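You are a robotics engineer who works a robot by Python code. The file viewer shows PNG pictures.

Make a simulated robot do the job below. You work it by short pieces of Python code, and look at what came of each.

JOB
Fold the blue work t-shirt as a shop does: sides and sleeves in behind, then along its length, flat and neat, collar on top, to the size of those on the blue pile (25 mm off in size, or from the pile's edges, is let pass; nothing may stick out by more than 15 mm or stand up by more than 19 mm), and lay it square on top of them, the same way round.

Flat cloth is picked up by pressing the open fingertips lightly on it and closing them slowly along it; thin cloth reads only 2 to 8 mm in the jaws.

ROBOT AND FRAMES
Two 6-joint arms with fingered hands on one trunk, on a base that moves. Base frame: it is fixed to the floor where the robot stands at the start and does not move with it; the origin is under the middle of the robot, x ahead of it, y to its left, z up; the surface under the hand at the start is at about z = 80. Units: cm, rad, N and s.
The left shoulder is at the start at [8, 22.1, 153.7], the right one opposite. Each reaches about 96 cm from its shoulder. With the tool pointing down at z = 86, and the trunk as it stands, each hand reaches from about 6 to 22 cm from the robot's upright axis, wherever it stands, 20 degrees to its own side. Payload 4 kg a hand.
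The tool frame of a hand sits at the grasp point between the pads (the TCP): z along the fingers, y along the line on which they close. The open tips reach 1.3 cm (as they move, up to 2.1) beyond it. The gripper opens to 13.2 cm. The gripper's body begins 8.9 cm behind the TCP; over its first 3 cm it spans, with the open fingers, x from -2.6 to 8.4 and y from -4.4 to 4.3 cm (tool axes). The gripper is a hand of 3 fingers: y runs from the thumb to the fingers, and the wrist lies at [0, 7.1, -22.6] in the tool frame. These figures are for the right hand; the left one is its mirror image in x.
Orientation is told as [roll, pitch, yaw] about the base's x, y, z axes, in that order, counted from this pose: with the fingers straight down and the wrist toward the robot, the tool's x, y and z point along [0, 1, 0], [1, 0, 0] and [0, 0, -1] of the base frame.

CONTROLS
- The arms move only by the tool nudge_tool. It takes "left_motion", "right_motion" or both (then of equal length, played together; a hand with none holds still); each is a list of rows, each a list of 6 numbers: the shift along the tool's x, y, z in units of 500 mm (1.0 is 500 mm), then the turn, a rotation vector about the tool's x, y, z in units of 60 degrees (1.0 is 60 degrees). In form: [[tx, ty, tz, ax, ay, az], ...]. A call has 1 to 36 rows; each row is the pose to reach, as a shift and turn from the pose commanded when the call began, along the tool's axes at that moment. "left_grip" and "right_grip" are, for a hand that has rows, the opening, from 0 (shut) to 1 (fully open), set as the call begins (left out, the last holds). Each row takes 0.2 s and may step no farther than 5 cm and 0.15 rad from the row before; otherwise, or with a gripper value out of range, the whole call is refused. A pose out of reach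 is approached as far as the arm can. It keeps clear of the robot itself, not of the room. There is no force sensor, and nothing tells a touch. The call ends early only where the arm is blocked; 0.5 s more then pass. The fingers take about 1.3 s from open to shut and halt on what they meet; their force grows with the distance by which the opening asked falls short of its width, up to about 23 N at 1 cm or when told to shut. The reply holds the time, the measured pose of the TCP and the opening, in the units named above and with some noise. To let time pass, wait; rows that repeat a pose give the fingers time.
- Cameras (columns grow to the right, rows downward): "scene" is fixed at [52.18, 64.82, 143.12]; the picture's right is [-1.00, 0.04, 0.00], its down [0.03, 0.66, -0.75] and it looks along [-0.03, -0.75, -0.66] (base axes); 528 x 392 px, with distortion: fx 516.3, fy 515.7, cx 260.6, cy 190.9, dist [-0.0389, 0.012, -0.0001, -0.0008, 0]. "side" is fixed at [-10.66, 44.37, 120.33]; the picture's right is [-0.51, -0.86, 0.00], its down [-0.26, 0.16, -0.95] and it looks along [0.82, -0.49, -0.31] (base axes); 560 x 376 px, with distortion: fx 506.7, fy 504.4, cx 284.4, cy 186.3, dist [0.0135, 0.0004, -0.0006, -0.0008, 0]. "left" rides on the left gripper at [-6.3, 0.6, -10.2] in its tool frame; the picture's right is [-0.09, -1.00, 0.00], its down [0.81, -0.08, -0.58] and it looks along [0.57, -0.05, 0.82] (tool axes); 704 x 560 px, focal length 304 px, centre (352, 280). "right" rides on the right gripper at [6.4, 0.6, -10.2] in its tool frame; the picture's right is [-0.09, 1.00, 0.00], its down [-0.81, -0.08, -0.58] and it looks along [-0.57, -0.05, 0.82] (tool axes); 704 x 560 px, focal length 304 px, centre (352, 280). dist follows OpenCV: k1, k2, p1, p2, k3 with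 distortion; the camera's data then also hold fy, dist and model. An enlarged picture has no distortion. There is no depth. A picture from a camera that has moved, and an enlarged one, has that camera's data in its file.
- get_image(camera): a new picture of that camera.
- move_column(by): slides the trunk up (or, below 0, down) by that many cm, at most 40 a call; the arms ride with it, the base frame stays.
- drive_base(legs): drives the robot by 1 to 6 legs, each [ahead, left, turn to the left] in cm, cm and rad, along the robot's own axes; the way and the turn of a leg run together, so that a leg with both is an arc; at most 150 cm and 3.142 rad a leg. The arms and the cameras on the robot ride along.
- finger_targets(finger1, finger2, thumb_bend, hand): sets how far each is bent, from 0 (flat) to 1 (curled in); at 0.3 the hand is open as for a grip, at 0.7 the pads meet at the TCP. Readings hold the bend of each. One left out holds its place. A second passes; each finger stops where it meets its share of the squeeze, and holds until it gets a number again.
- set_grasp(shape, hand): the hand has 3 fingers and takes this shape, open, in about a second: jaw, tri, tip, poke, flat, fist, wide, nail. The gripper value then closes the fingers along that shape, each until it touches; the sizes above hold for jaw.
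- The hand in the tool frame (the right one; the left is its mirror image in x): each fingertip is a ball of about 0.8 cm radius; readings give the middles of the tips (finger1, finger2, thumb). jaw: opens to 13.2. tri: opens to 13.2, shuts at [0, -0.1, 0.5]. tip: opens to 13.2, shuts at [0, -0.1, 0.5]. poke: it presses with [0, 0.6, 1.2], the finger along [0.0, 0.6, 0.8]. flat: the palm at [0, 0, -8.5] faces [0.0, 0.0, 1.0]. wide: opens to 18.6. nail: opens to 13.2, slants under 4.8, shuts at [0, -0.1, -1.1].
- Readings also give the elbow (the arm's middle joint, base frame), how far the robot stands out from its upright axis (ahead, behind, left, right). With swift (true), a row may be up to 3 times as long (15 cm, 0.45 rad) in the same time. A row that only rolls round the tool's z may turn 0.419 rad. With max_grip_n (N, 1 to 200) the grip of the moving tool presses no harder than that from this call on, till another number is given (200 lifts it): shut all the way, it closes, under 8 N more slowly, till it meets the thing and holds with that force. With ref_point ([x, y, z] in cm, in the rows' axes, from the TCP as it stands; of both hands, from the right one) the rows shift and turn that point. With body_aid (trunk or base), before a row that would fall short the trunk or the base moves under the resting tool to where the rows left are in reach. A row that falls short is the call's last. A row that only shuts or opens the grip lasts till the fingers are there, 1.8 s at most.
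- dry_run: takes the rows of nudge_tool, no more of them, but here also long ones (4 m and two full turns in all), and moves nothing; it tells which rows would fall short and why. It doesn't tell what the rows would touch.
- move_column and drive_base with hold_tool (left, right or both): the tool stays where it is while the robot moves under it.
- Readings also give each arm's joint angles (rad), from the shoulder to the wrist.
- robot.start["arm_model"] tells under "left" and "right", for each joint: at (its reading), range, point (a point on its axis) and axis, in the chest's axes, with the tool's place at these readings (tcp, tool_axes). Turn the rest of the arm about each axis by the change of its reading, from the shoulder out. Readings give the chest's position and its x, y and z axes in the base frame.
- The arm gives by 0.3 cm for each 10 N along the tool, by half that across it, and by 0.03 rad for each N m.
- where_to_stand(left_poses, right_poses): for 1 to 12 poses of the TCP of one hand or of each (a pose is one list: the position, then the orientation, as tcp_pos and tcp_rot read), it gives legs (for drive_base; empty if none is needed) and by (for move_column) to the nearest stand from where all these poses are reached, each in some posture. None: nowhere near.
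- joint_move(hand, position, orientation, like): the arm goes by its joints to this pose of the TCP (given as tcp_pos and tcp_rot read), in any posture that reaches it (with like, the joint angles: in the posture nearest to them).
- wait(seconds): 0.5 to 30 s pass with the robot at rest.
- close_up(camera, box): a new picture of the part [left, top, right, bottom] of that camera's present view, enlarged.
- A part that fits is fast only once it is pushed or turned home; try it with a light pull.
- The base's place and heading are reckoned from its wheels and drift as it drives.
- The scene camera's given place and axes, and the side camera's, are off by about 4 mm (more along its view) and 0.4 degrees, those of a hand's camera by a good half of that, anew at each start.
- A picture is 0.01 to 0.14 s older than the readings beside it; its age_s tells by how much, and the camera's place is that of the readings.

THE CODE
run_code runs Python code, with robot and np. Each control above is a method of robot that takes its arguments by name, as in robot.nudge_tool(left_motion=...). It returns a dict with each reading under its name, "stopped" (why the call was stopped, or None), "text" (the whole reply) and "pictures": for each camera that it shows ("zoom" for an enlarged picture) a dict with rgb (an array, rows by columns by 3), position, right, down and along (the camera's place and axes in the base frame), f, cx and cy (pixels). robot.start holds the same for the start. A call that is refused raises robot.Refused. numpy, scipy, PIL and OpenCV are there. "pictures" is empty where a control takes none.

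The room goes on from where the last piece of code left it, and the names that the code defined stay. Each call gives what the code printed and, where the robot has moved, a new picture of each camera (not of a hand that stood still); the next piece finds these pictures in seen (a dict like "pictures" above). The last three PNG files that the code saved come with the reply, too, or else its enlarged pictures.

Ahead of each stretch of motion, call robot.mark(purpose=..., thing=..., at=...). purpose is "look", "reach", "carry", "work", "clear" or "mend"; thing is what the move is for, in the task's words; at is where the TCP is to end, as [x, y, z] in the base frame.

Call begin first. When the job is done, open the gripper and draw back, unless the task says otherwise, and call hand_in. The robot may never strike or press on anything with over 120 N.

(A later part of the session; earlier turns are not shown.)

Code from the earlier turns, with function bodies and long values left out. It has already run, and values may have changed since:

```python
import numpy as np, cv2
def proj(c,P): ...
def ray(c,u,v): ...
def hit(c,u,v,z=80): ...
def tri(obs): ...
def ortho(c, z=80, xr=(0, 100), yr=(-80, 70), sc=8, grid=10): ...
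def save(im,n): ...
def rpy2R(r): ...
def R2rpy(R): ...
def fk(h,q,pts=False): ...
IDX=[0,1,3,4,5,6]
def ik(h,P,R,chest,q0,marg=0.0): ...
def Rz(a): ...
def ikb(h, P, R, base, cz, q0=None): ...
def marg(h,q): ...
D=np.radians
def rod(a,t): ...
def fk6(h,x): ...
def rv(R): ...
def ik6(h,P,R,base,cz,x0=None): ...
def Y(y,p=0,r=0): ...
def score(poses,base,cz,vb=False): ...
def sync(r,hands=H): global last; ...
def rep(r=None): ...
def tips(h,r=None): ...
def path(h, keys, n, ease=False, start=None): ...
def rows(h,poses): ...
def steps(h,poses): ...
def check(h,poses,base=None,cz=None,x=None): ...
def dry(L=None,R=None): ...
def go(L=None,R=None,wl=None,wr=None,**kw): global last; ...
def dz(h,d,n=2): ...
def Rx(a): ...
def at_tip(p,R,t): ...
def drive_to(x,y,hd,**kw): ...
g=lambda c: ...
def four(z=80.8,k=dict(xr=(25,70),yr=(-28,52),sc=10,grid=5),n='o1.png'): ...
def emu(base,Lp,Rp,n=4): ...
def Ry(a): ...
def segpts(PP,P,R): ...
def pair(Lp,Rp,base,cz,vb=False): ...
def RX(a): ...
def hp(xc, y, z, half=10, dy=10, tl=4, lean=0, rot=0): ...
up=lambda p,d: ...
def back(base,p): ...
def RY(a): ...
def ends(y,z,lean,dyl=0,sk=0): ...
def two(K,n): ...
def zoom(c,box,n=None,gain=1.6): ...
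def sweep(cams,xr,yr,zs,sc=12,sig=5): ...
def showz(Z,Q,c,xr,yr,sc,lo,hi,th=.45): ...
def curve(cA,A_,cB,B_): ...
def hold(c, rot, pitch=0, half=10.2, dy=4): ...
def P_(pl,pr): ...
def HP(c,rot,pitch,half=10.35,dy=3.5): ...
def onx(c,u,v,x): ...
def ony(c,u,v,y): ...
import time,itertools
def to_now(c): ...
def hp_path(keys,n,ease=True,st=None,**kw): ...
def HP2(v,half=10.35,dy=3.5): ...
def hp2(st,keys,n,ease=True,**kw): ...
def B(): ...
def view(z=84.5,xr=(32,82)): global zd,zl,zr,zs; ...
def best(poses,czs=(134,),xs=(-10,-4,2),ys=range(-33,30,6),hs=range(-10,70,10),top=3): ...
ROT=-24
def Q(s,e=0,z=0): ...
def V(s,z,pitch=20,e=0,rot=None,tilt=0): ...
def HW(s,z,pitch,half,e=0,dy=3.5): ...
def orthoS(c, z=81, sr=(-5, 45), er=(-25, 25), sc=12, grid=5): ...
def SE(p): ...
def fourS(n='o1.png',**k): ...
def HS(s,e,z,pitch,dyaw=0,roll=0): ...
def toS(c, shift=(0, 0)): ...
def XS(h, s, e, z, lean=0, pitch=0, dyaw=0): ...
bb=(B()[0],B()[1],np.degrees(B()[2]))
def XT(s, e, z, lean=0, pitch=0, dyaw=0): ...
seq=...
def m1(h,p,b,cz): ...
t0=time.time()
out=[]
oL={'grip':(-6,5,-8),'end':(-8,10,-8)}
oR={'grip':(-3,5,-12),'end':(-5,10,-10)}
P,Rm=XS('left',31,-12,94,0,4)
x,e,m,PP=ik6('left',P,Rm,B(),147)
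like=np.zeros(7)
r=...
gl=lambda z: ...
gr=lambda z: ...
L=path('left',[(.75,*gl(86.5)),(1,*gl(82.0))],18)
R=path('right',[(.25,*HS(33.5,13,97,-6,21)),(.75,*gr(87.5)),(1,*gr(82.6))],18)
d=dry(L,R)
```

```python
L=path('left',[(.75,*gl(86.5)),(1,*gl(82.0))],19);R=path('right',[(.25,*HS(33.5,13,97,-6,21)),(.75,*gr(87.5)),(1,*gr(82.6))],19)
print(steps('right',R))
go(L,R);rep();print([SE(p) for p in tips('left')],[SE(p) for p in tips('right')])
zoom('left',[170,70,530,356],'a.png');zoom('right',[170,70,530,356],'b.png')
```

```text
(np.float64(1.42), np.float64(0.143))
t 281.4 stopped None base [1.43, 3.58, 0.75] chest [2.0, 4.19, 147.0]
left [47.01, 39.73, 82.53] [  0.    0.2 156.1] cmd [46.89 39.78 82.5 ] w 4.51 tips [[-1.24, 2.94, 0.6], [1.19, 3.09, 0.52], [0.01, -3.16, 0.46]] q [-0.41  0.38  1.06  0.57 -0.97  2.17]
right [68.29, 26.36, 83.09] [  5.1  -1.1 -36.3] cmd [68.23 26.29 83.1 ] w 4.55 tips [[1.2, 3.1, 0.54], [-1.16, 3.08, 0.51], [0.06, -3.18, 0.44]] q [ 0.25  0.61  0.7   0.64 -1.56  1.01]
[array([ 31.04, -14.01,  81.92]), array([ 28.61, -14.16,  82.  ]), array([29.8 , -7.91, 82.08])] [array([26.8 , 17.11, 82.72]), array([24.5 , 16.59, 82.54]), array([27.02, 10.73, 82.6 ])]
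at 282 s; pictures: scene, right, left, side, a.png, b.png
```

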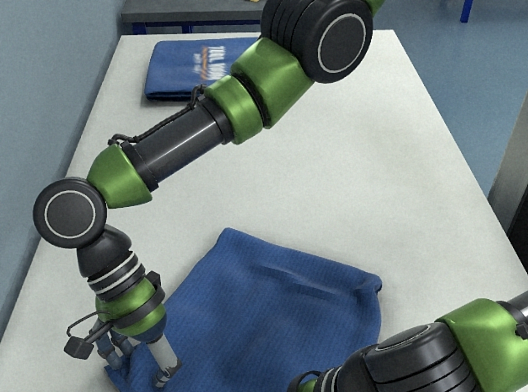

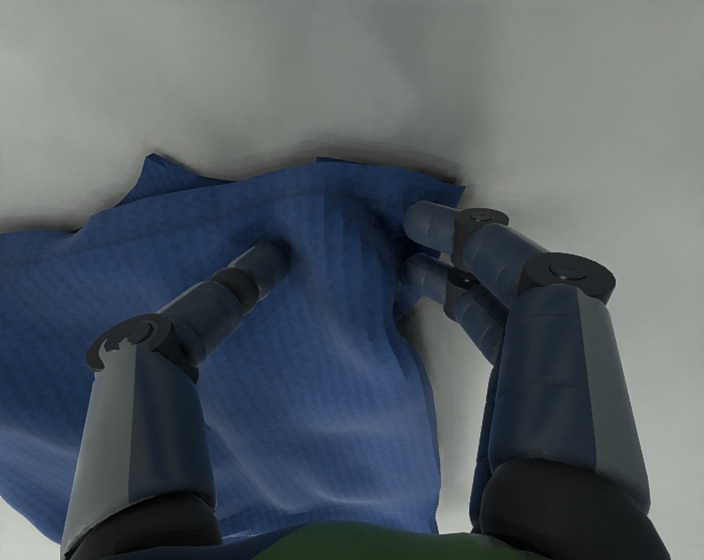

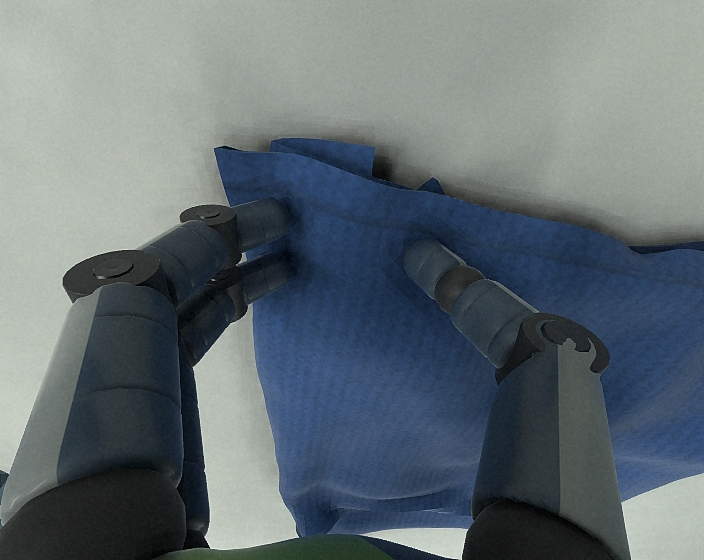

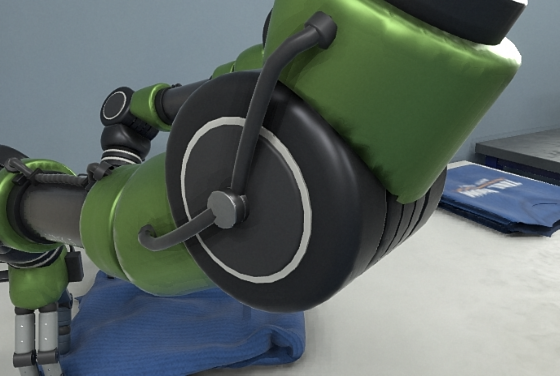

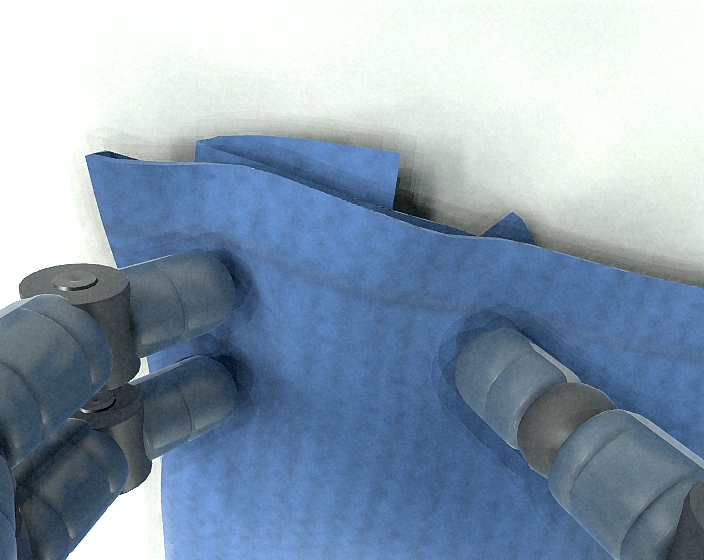

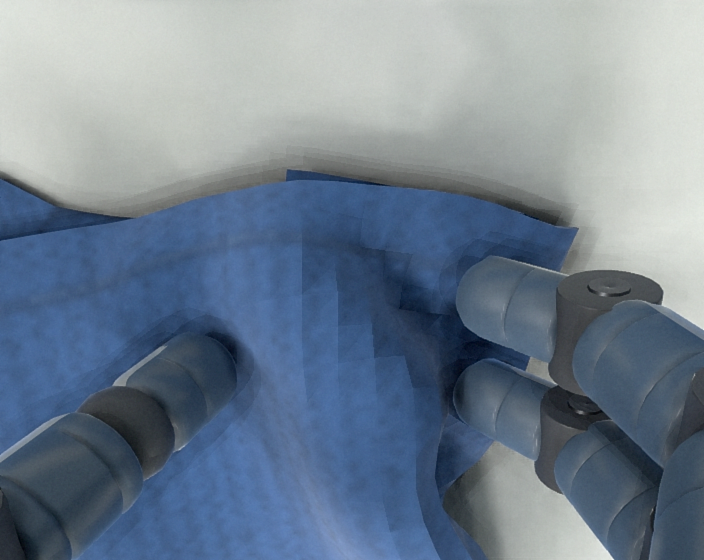

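```python
R=[XT(26.2,13.9,82.4,2,5,-12)]*6;L=[XS('left',29.8,-11.2,81.85)]*6
d=dry(L,R);assert d['text'].startswith('every'),d['text']
go(L,R,0,0,max_grip_n=6);rep();print([SE(p) for p in tips('left')],[SE(p) for p in tips('right')])
zoom('left',[170,70,530,356],'a.png');zoom('right',[170,70,530,356],'b.png')
```

```text
t 283.3 stopped None base [1.43, 3.58, 0.75] chest [1.98, 4.17, 147.0]
left [46.95, 39.74, 82.34] [  0.    0.2 156.1] cmd [46.89 39.78 82.35] w 0.29 tips [[-1.19, 0.71, 0.67], [1.21, 1.11, 0.61], [0.06, -1.43, 0.58]] q [-0.41  0.38  1.05  0.57 -0.96  2.16]
right [68.42, 26.31, 82.91] [  4.6   2.7 -35.7] cmd [68.35 26.23 82.9 ] w 0.24 tips [[1.25, 1.32, 0.52], [-1.29, 0.89, 0.63], [0.05, -1.09, 0.51]] q [ 0.27  0.69  0.52  0.69 -1.55  0.94]
[array([ 30.98, -11.84,  81.67]), array([ 28.58, -12.24,  81.73]), array([29.73, -9.7 , 81.76])] [array([27.25, 15.48, 82.43]), array([24.87, 14.53, 82.14]), array([26.57, 12.88, 82.46])]
at 283 s; pictures: scene, right, left, side, a.png, b.png
```

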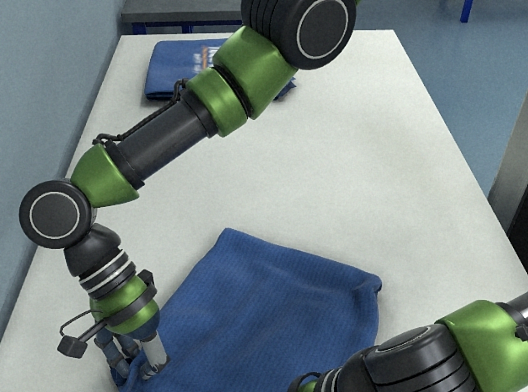

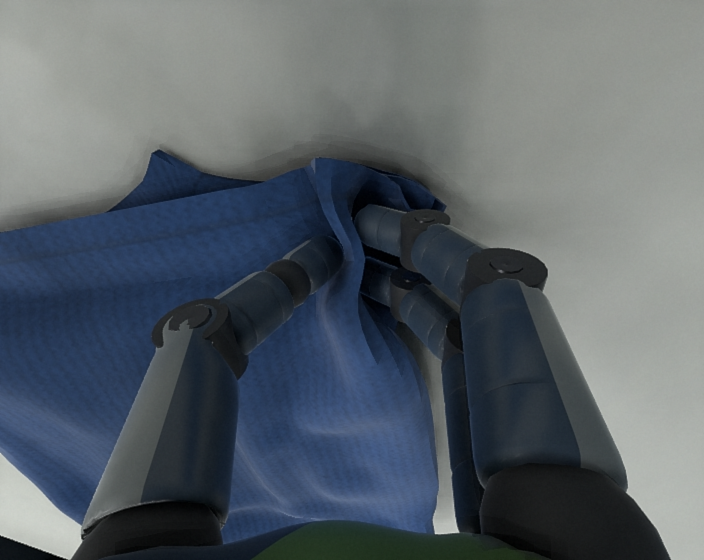

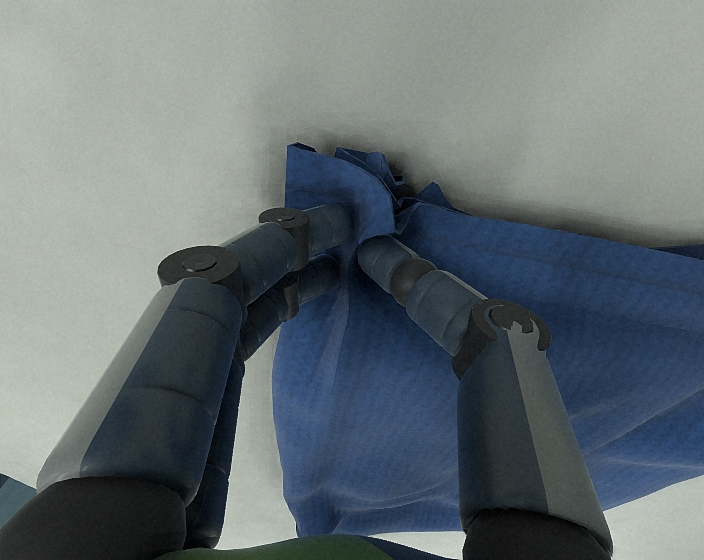

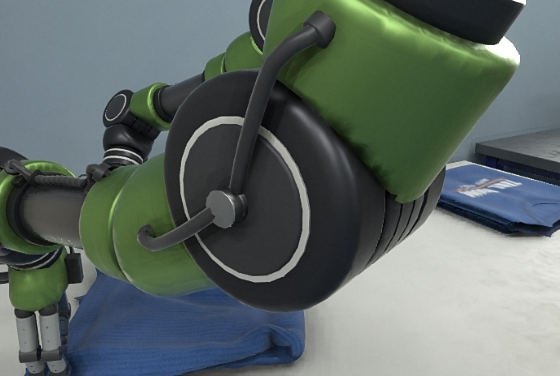

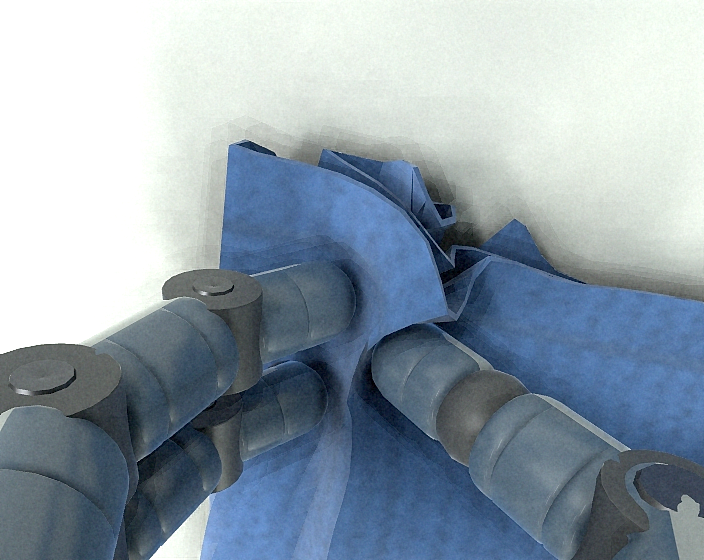

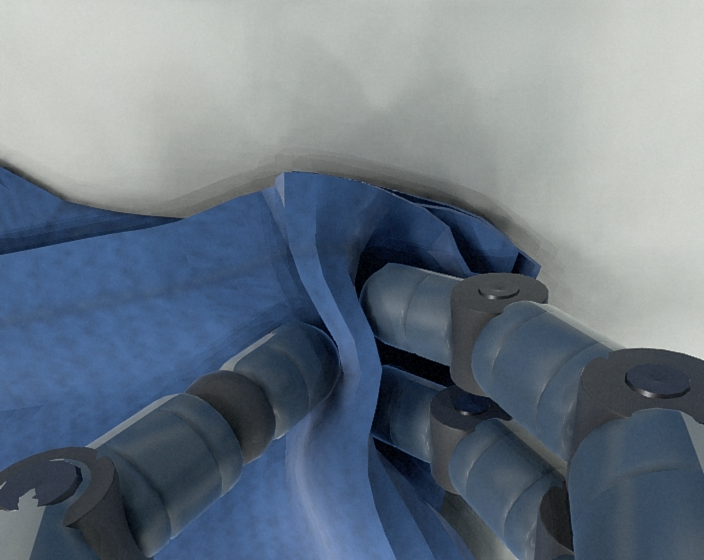

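```python
robot.mark(purpose="mend",thing="hem of the blue work t-shirt",at=list(map(float,Q(27.5,-11,88.5))))
L=path('left',[(1,*XS('left',27.8,-11.0,88,0,6))],6);R=path('right',[(1,*XT(24.5,13.2,88.3,-4,10,-12))],6)
d=dry(L,R);assert d['text'].startswith('every'),d['text']
go(L,R,0,0,max_grip_n=10);rep()
zoom('left',[170,70,530,356],'a.png');zoom('right',[170,70,530,356],'b.png')
```

```text
t 285.3 stopped None base [1.43, 3.58, 0.75] chest [1.94, 4.14, 146.99]
left [46.27, 37.75, 88.46] [ -5.7  -0.1 156.1] cmd [46.24 37.82 88.5 ] w 0.0 tips [[-1.17, 0.23, 0.65], [1.19, 0.48, 0.48], [-0.02, -1.23, 0.38]] q [-0.48  0.27  1.39  0.41 -1.07  2.33]
right [66.95, 24.98, 88.84] [ 10.5  -1.8 -36.6] cmd [66.96 24.95 88.79] w 0.0 tips [[1.2, 0.47, 0.46], [-1.19, 0.36, 0.57], [-0.03, -1.0, 0.5]] q [ 0.27  0.41  1.19  0.68 -1.74  1.12]
at 285 s; pictures: scene, right, left, side, a.png, b.png
```

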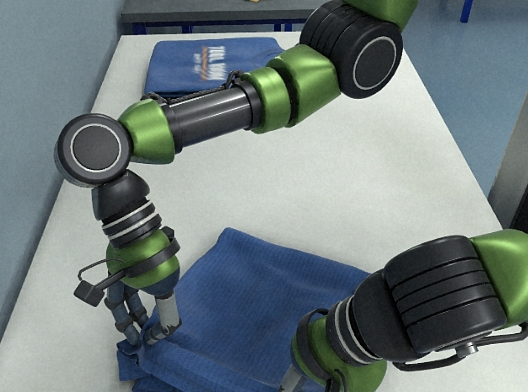

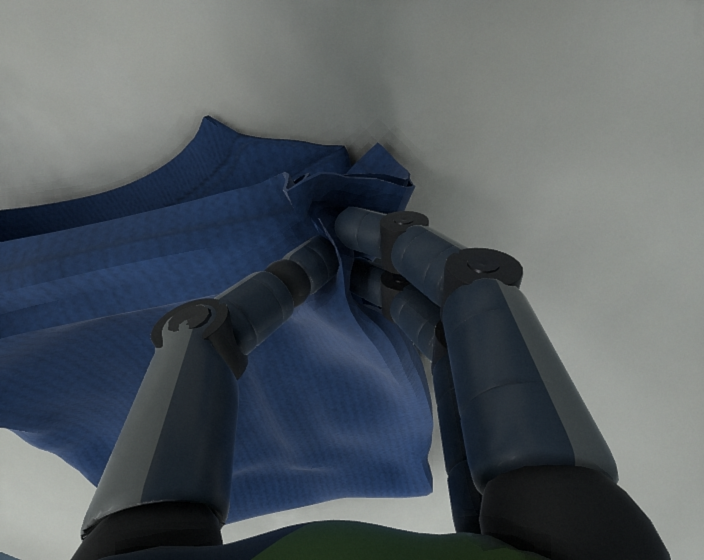

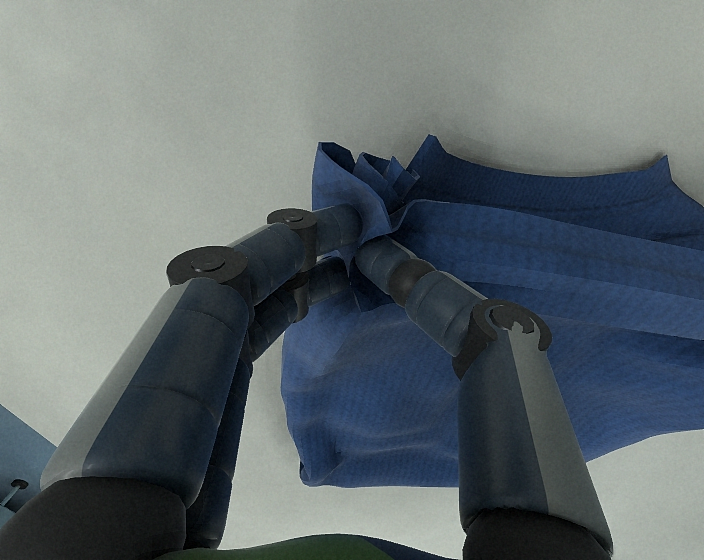

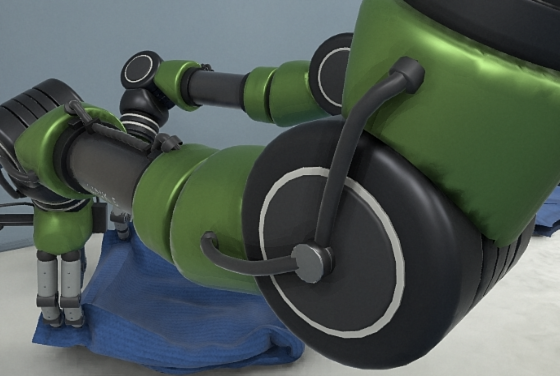

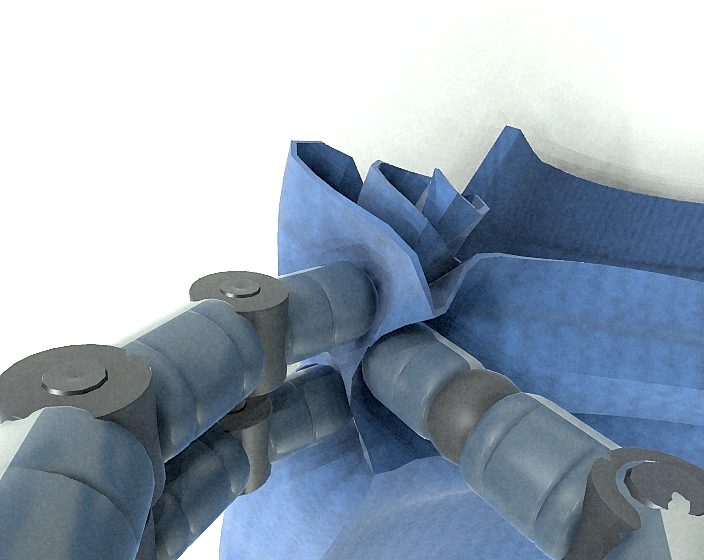

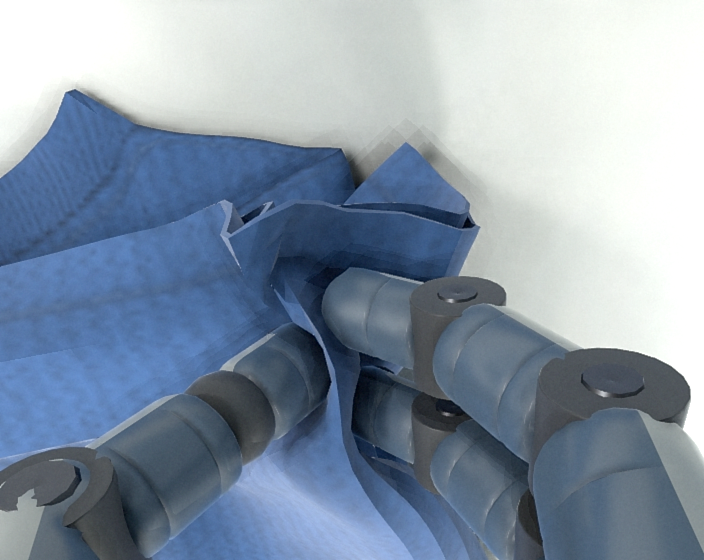

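```python
zoom('side',[15,285,150,376],'a.png');zoom('left',[295,125,435,236],'b.png');zoom('scene',[100,300,220,392],'c.png')
```

```text
at 286 s; pictures: a.png, b.png, c.png
```

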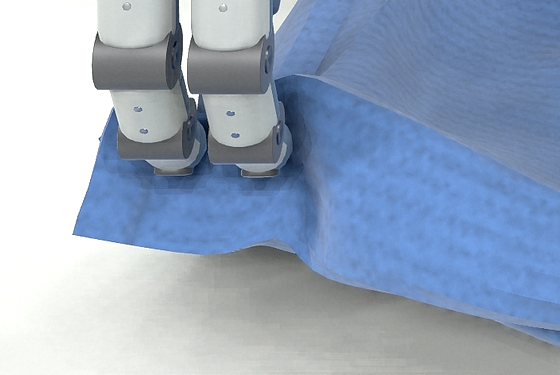

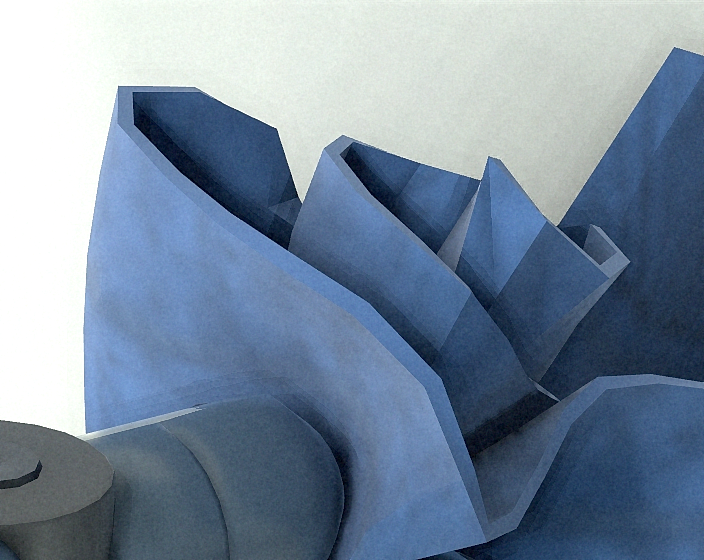

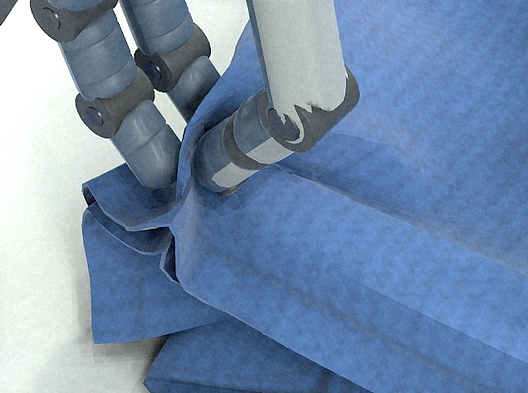

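```python
robot.mark(purpose="mend",thing="far side of the blue work t-shirt (fold in at the hem)",at=list(map(float,Q(21,2,94.5))))
L=path('left',[(.45,*XS('left',24.5,-11.5,92.5,0,12)),(1,*XS('left',24,-16.5,92,4,12))],10);R=path('right',[(.45,*XT(21,10.5,94,-8,18,-12)),(1,*XT(20.5,1.5,94,-6,18,-10))],10)
print(pair(L[-1],R[-1],bb,147),steps('right',R));d=dry(L,R);assert d['text'].startswith('every'),d['text']
go(L,R);rep()
zoom('left',[170,70,530,356],'a.png');zoom('right',[170,70,530,356],'b.png');zoom('scene',[130,260,330,392],'c.png')
```

```text
(np.float64(0.24707126510750643), np.float64(18.30182048270227)) (np.float64(2.12), np.float64(0.051))
t 288.4 stopped None base [1.43, 3.58, 0.75] chest [1.85, 4.1, 147.0]
left [39.63, 36.58, 92.47] [-11.9   3.7 155. ] cmd [39.61 36.56 92.49] w 0.0 tips [[-1.17, 0.23, 0.65], [1.19, 0.48, 0.48], [-0.02, -1.23, 0.38]] q [-0.48  0.02  1.79  0.37 -1.11  2.33]
right [54.58, 26.09, 94.55] [ 18.9  -2.4 -35.7] cmd [54.6  26.   94.47] w 0.0 tips [[1.2, 0.47, 0.46], [-1.19, 0.36, 0.57], [-0.03, -1.0, 0.5]] q [ 0.13  0.07  1.81  0.73 -1.76  1.3 ]
at 288 s; pictures: scene, right, left, side, a.png, b.png, c.png
```

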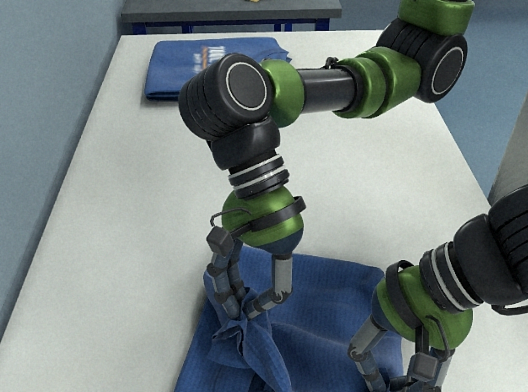

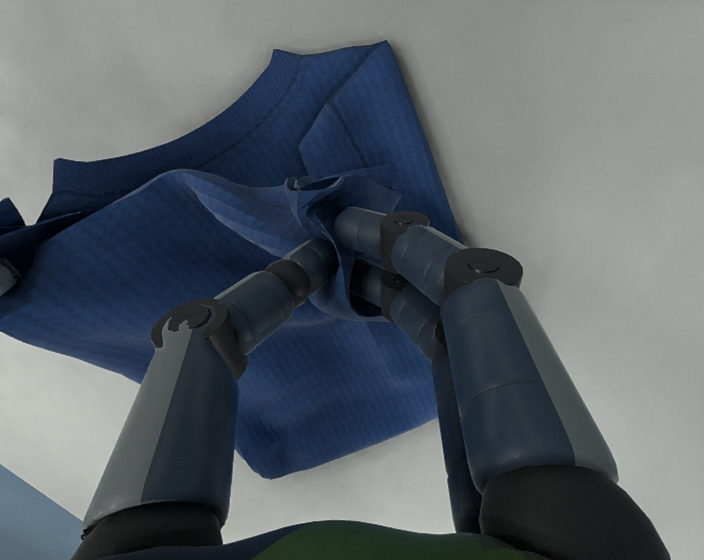

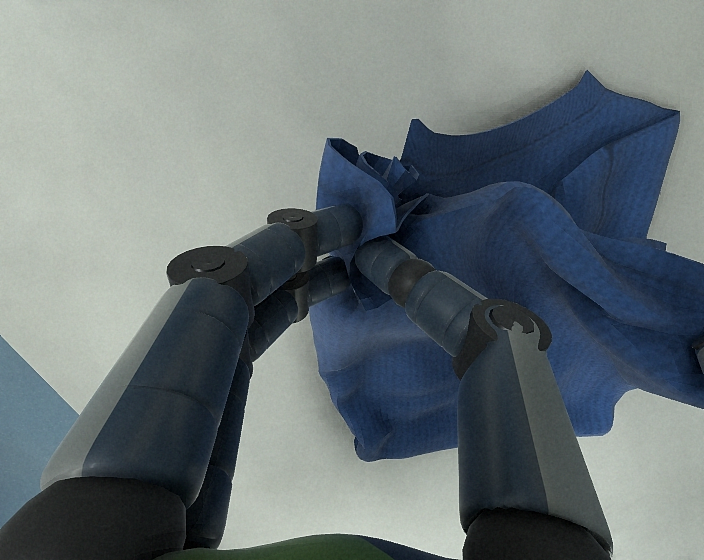

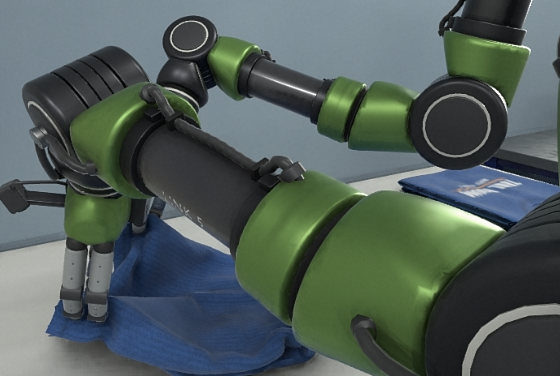

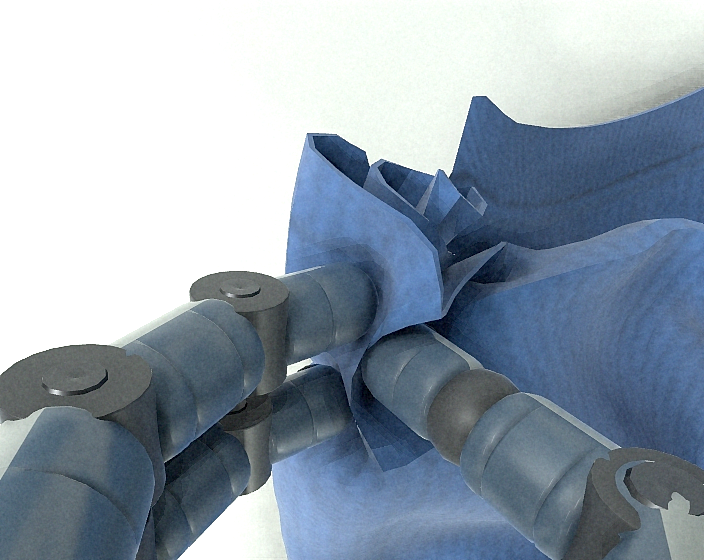

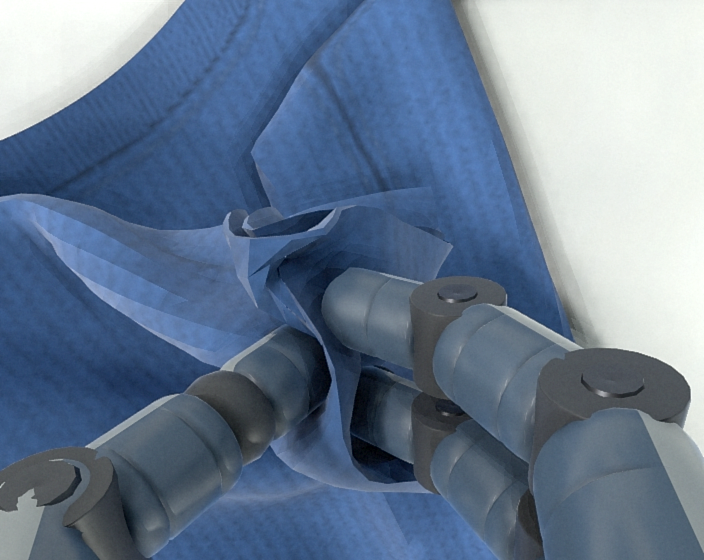

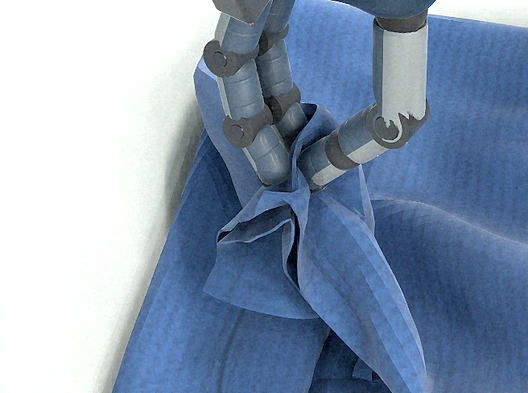

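```python
zs=zoom('scene',[195,310,275,380],'a.png');zr=zoom('right',[270,150,420,250],'b.png')
save(np.hstack([orthoS(g('left'),z=81,sr=(-5,38),er=(-22,20),sc=15,grid=5),orthoS(g('right'),z=81,sr=(-5,38),er=(-22,20),sc=15,grid=5)]),'o1.png')
```

```text
at 288 s; pictures: a.png, b.png, o1.png
```

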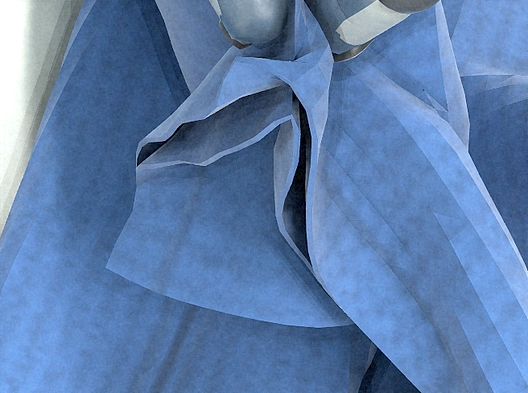

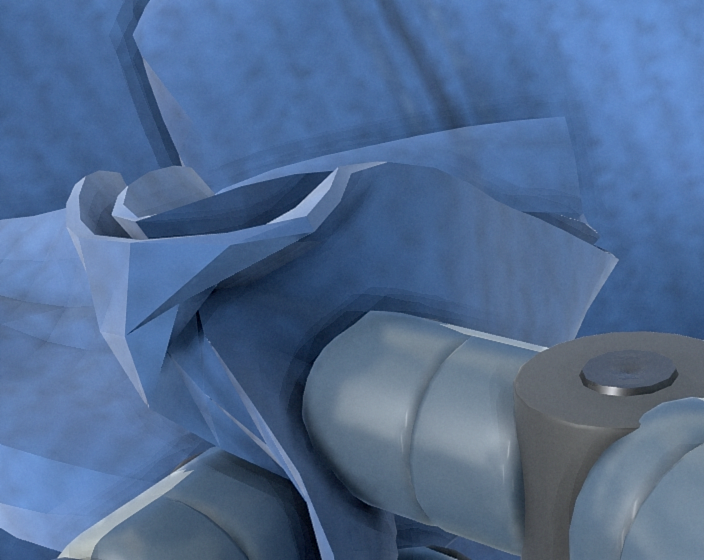

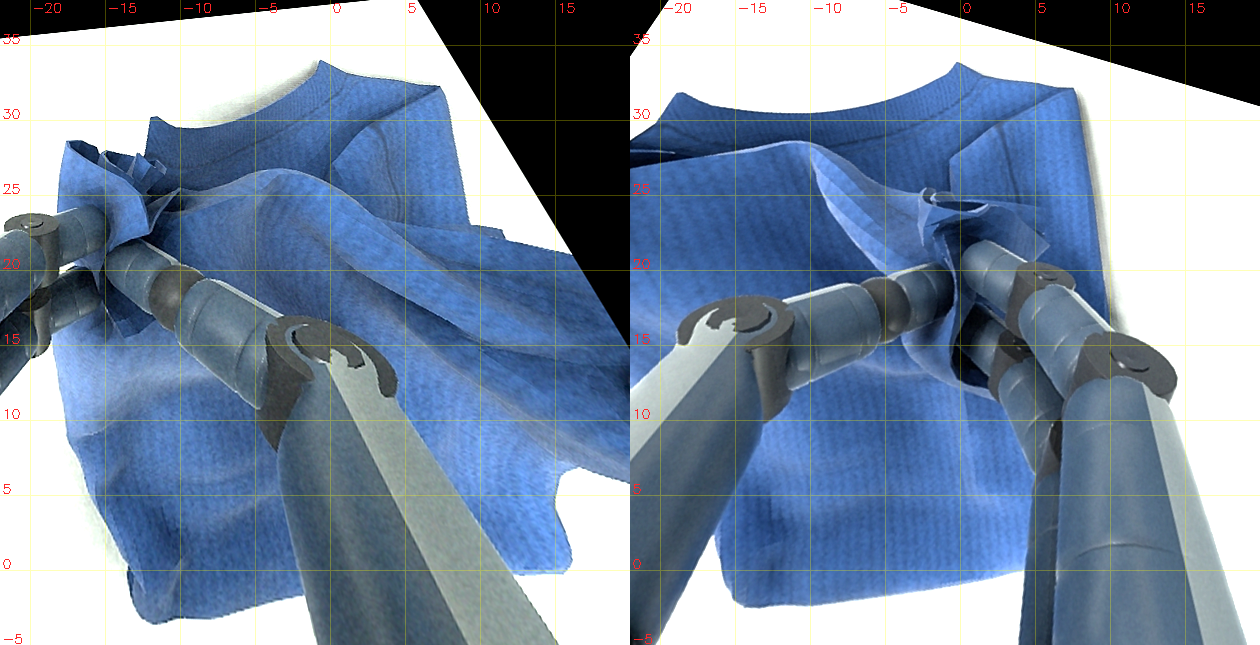

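```python
robot.mark(purpose="mend",thing="far side of the blue work t-shirt (fold in at the hem)",at=list(map(float,Q(21,-6,93.5))))
L=path('left',[(1,*XS('left',26.8,-17,84.5,24,5,6))],9);R=path('right',[(1,*XT(21,-5.5,93.3,2,16,-2))],9)
print([np.round(pair(l,r,bb,147),2).tolist() for l,r in zip(L[::2],R[::2])],steps('left',L));d=dry(L,R);print(d['text'])
```

```text
[[0.24, 18.28], [0.22, 18.38], [0.21, 18.67], [0.2, 19.13], [0.18, 19.78]] (np.float64(0.9), np.float64(0.044))
every row is in reach
left fingertips at the last pose, as now bent (base frame): [[40.6, 40.6, 84.3], [39.6, 38.4, 84.2], [41.4, 39.0, 85.1]]
right fingertips at the last pose, as now bent (base frame): [[49.5, 30.3, 93.6], [48.4, 28.3, 92.9], [47.6, 29.9, 93.4]]
at 288 s; pictures: scene, side
```

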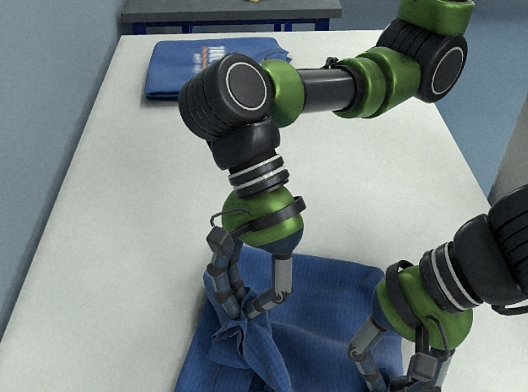

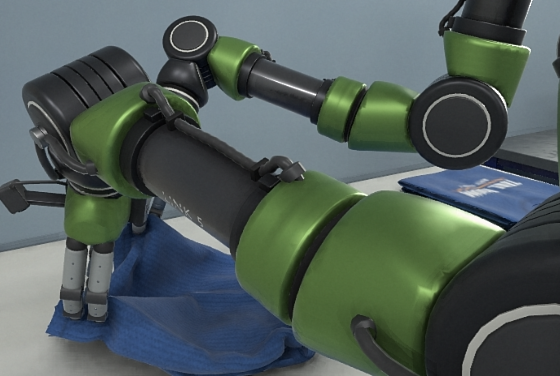

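```python
L=path('left',[(1,*XS('left',26.6,-18.2,84.3,22,5,6))],9);R=path('right',[(1,*XT(21,-6.5,93.3,2,16,-2))],9)
d=dry(L,R);assert d['text'].startswith('every'),d['text']
go(L,R);rep()
def two_o(z=81,sr=(-5,38),er=(-24,18),sc=15,grid=5,n='o1.png'):
    save(np.hstack([orthoS(g('left'),z=z,sr=sr,er=er,sc=sc,grid=grid),orthoS(g('right'),z=z,sr=sr,er=er,sc=sc,grid=grid)]),n)
two_o();zs=zoom('scene',[190,270,370,392],'a.png')
```

```text
t 291.6 stopped None base [1.43, 3.58, 0.75] chest [1.79, 4.14, 147.0]
left [39.1, 39.74, 84.78] [ -3.   22.3 160.3] cmd [39.01 39.74 84.76] w 0.0 tips [[-1.17, 0.23, 0.65], [1.19, 0.48, 0.48], [-0.02, -1.23, 0.38]] q [-0.24 -0.02  1.52  1.   -0.87  1.85]
right [47.56, 29.83, 93.81] [ 16.1   2.6 -25.3] cmd [47.56 29.7  93.78] w 0.0 tips [[1.2, 0.47, 0.46], [-1.19, 0.36, 0.57], [-0.03, -1.0, 0.5]] q [ 0.    0.07  1.77  0.81 -1.81  1.31]
at 292 s; pictures: scene, right, left, side, o1.png, a.png
```

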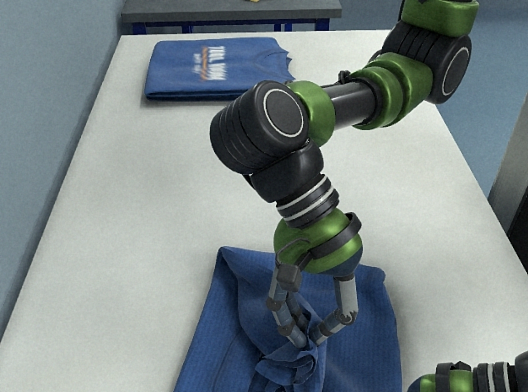

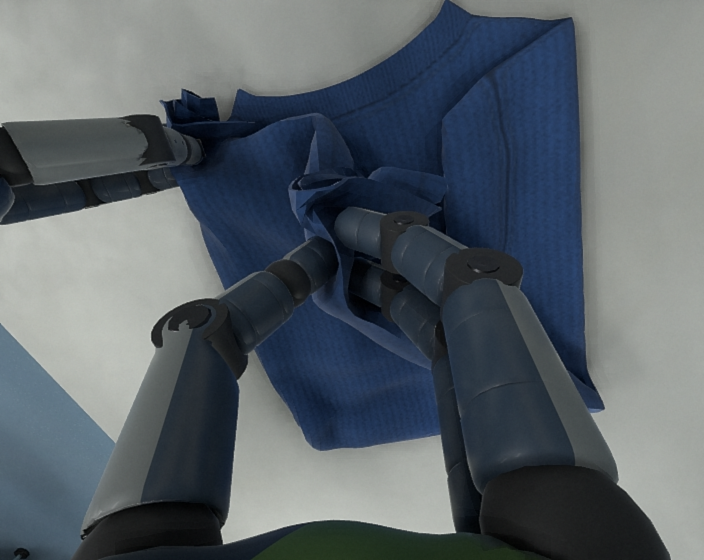

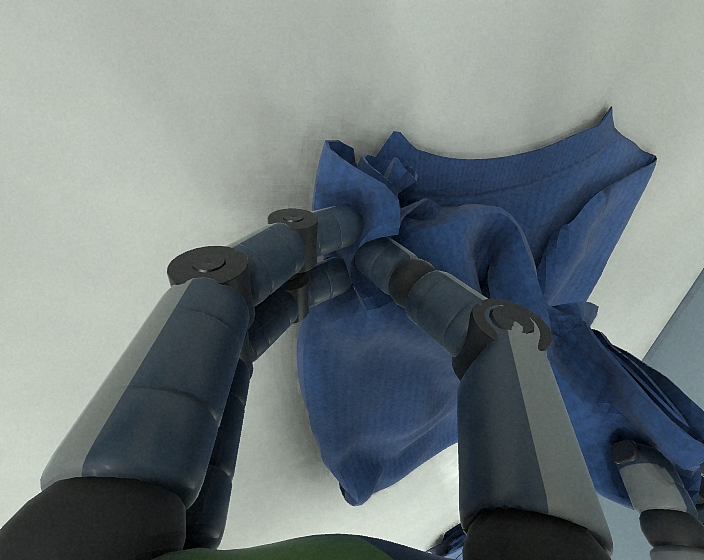

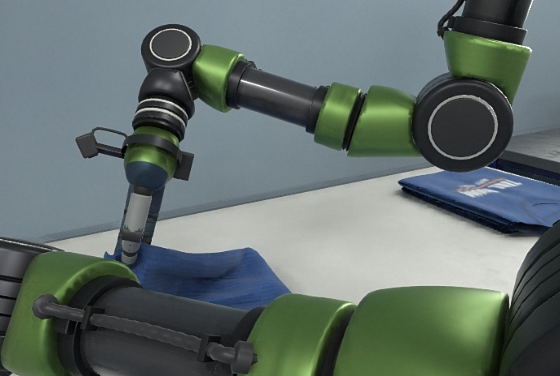

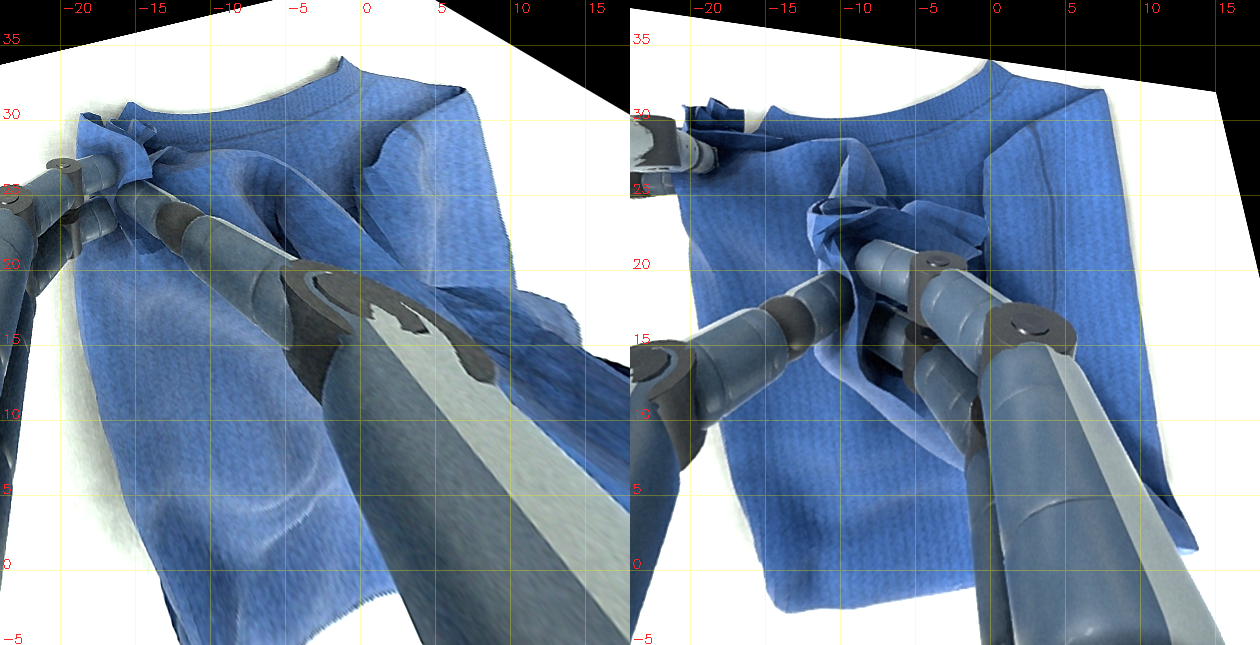

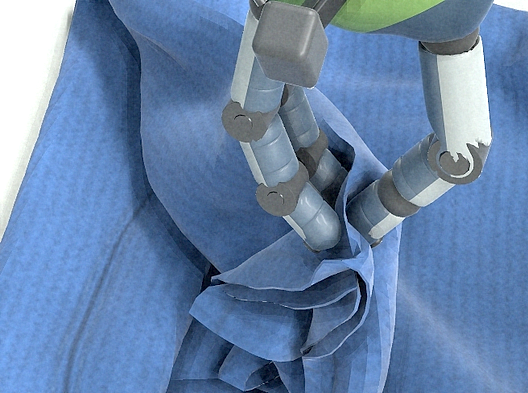

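```python
zr=zoom('right',[340,140,480,250],'a.png');zl=zoom('left',[520,260,680,390],'b.png')
cl,cr=g('left'),g('right')
for a,b_ in (((598,304),(446,179)),((592,328),(440,210)),((566,224),(444,121)),((657,157),(572,18)),((611,107),(448,0))):
    p,res=tri([(cl,*a),(cr,*b_)]);print(SE(p),np.round(res,2))
Z,Qq=sweep([toS(zoom('right',[400,0,640,240])),toS(zoom('left',[500,100,680,280]))],(16,35),(-11,5),np.arange(80.3,86,.1),sc=20,sig=8)
save(cv2.resize(showz(Z,Qq,None,(16,35),(-11,5),20,80.3,85,.3),None,fx=1.6,fy=1.6),'o1.png')
```

```text
[23.57 -1.29 86.27] [0.07 0.07]
[22.04 -1.73 86.91] [0.22 0.22]
[27.12 -0.39 81.54] [0. 0.]
[32.17  7.81 80.63] [0.03 0.03]
[34.38  0.26 80.11] [0.02 0.02]
at 292 s; pictures: a.png, b.png, o1.png
```

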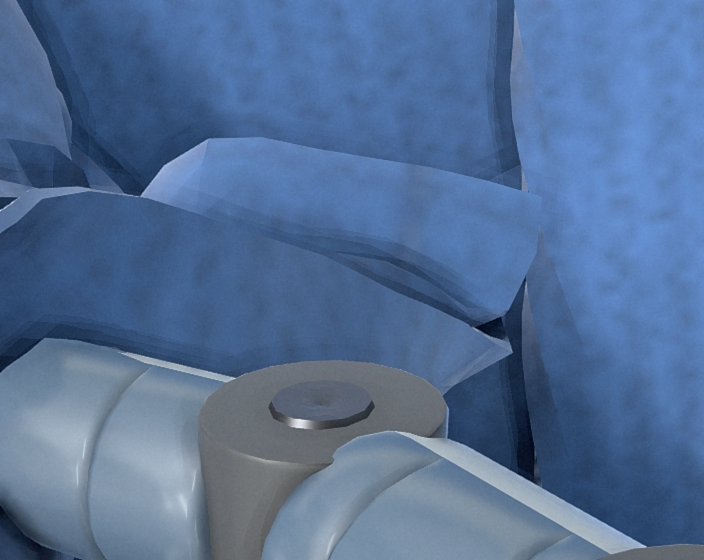

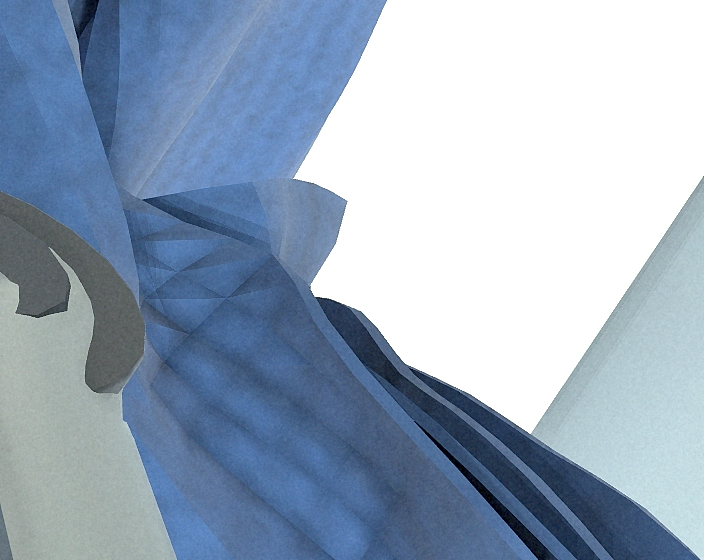

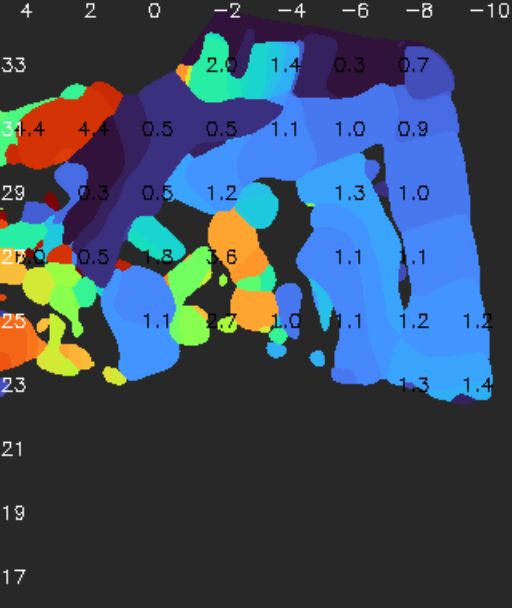

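```python
robot.mark(purpose="mend",thing="far side of the blue work t-shirt (fold in at the hem)",at=list(map(float,Q(26.6,2.8,84))))
R=path('right',[(.35,*XT(24.5,-5,90.6,5,17,4)),(.6,*XT(25.8,-1.6,88.2,5,14,7)),(.82,*XT(26.5,1.3,85.5,5,10,8)),(1,*XT(26.6,2.8,83.4,5,7,8))],12)
o=check('right',R,B());d=dry(None,R);assert d['text'].startswith('every'),d['text']
go(None,R);rep()
two_o();zs=zoom('scene',[160,290,340,392],'a.png');zoom('right',[200,80,520,330],'b.png')
```

```text
right steps (np.float64(1.59), np.float64(0.036)) err 0.00 margin 0.17 elbow z 110 wrist x 66
t 294.5 stopped None base [1.43, 3.58, 0.75] chest [1.88, 4.19, 147.0]
left [39.06, 39.72, 84.79] [ -3.   22.3 160.3] cmd [39.01 39.74 84.76] w 0.0 tips [[-1.17, 0.23, 0.65], [1.19, 0.48, 0.48], [-0.02, -1.23, 0.38]] q [-0.24 -0.03  1.52  1.   -0.87  1.85]
right [58.49, 31.21, 83.93] [  7.6   3.9 -15.5] cmd [58.39 31.09 83.89] w 0.0 tips [[1.2, 0.47, 0.46], [-1.19, 0.36, 0.57], [-0.03, -1.0, 0.5]] q [ 0.1   0.5   0.89  0.68 -1.78  0.88]
at 295 s; pictures: scene, right, side, o1.png, a.png, b.png
```

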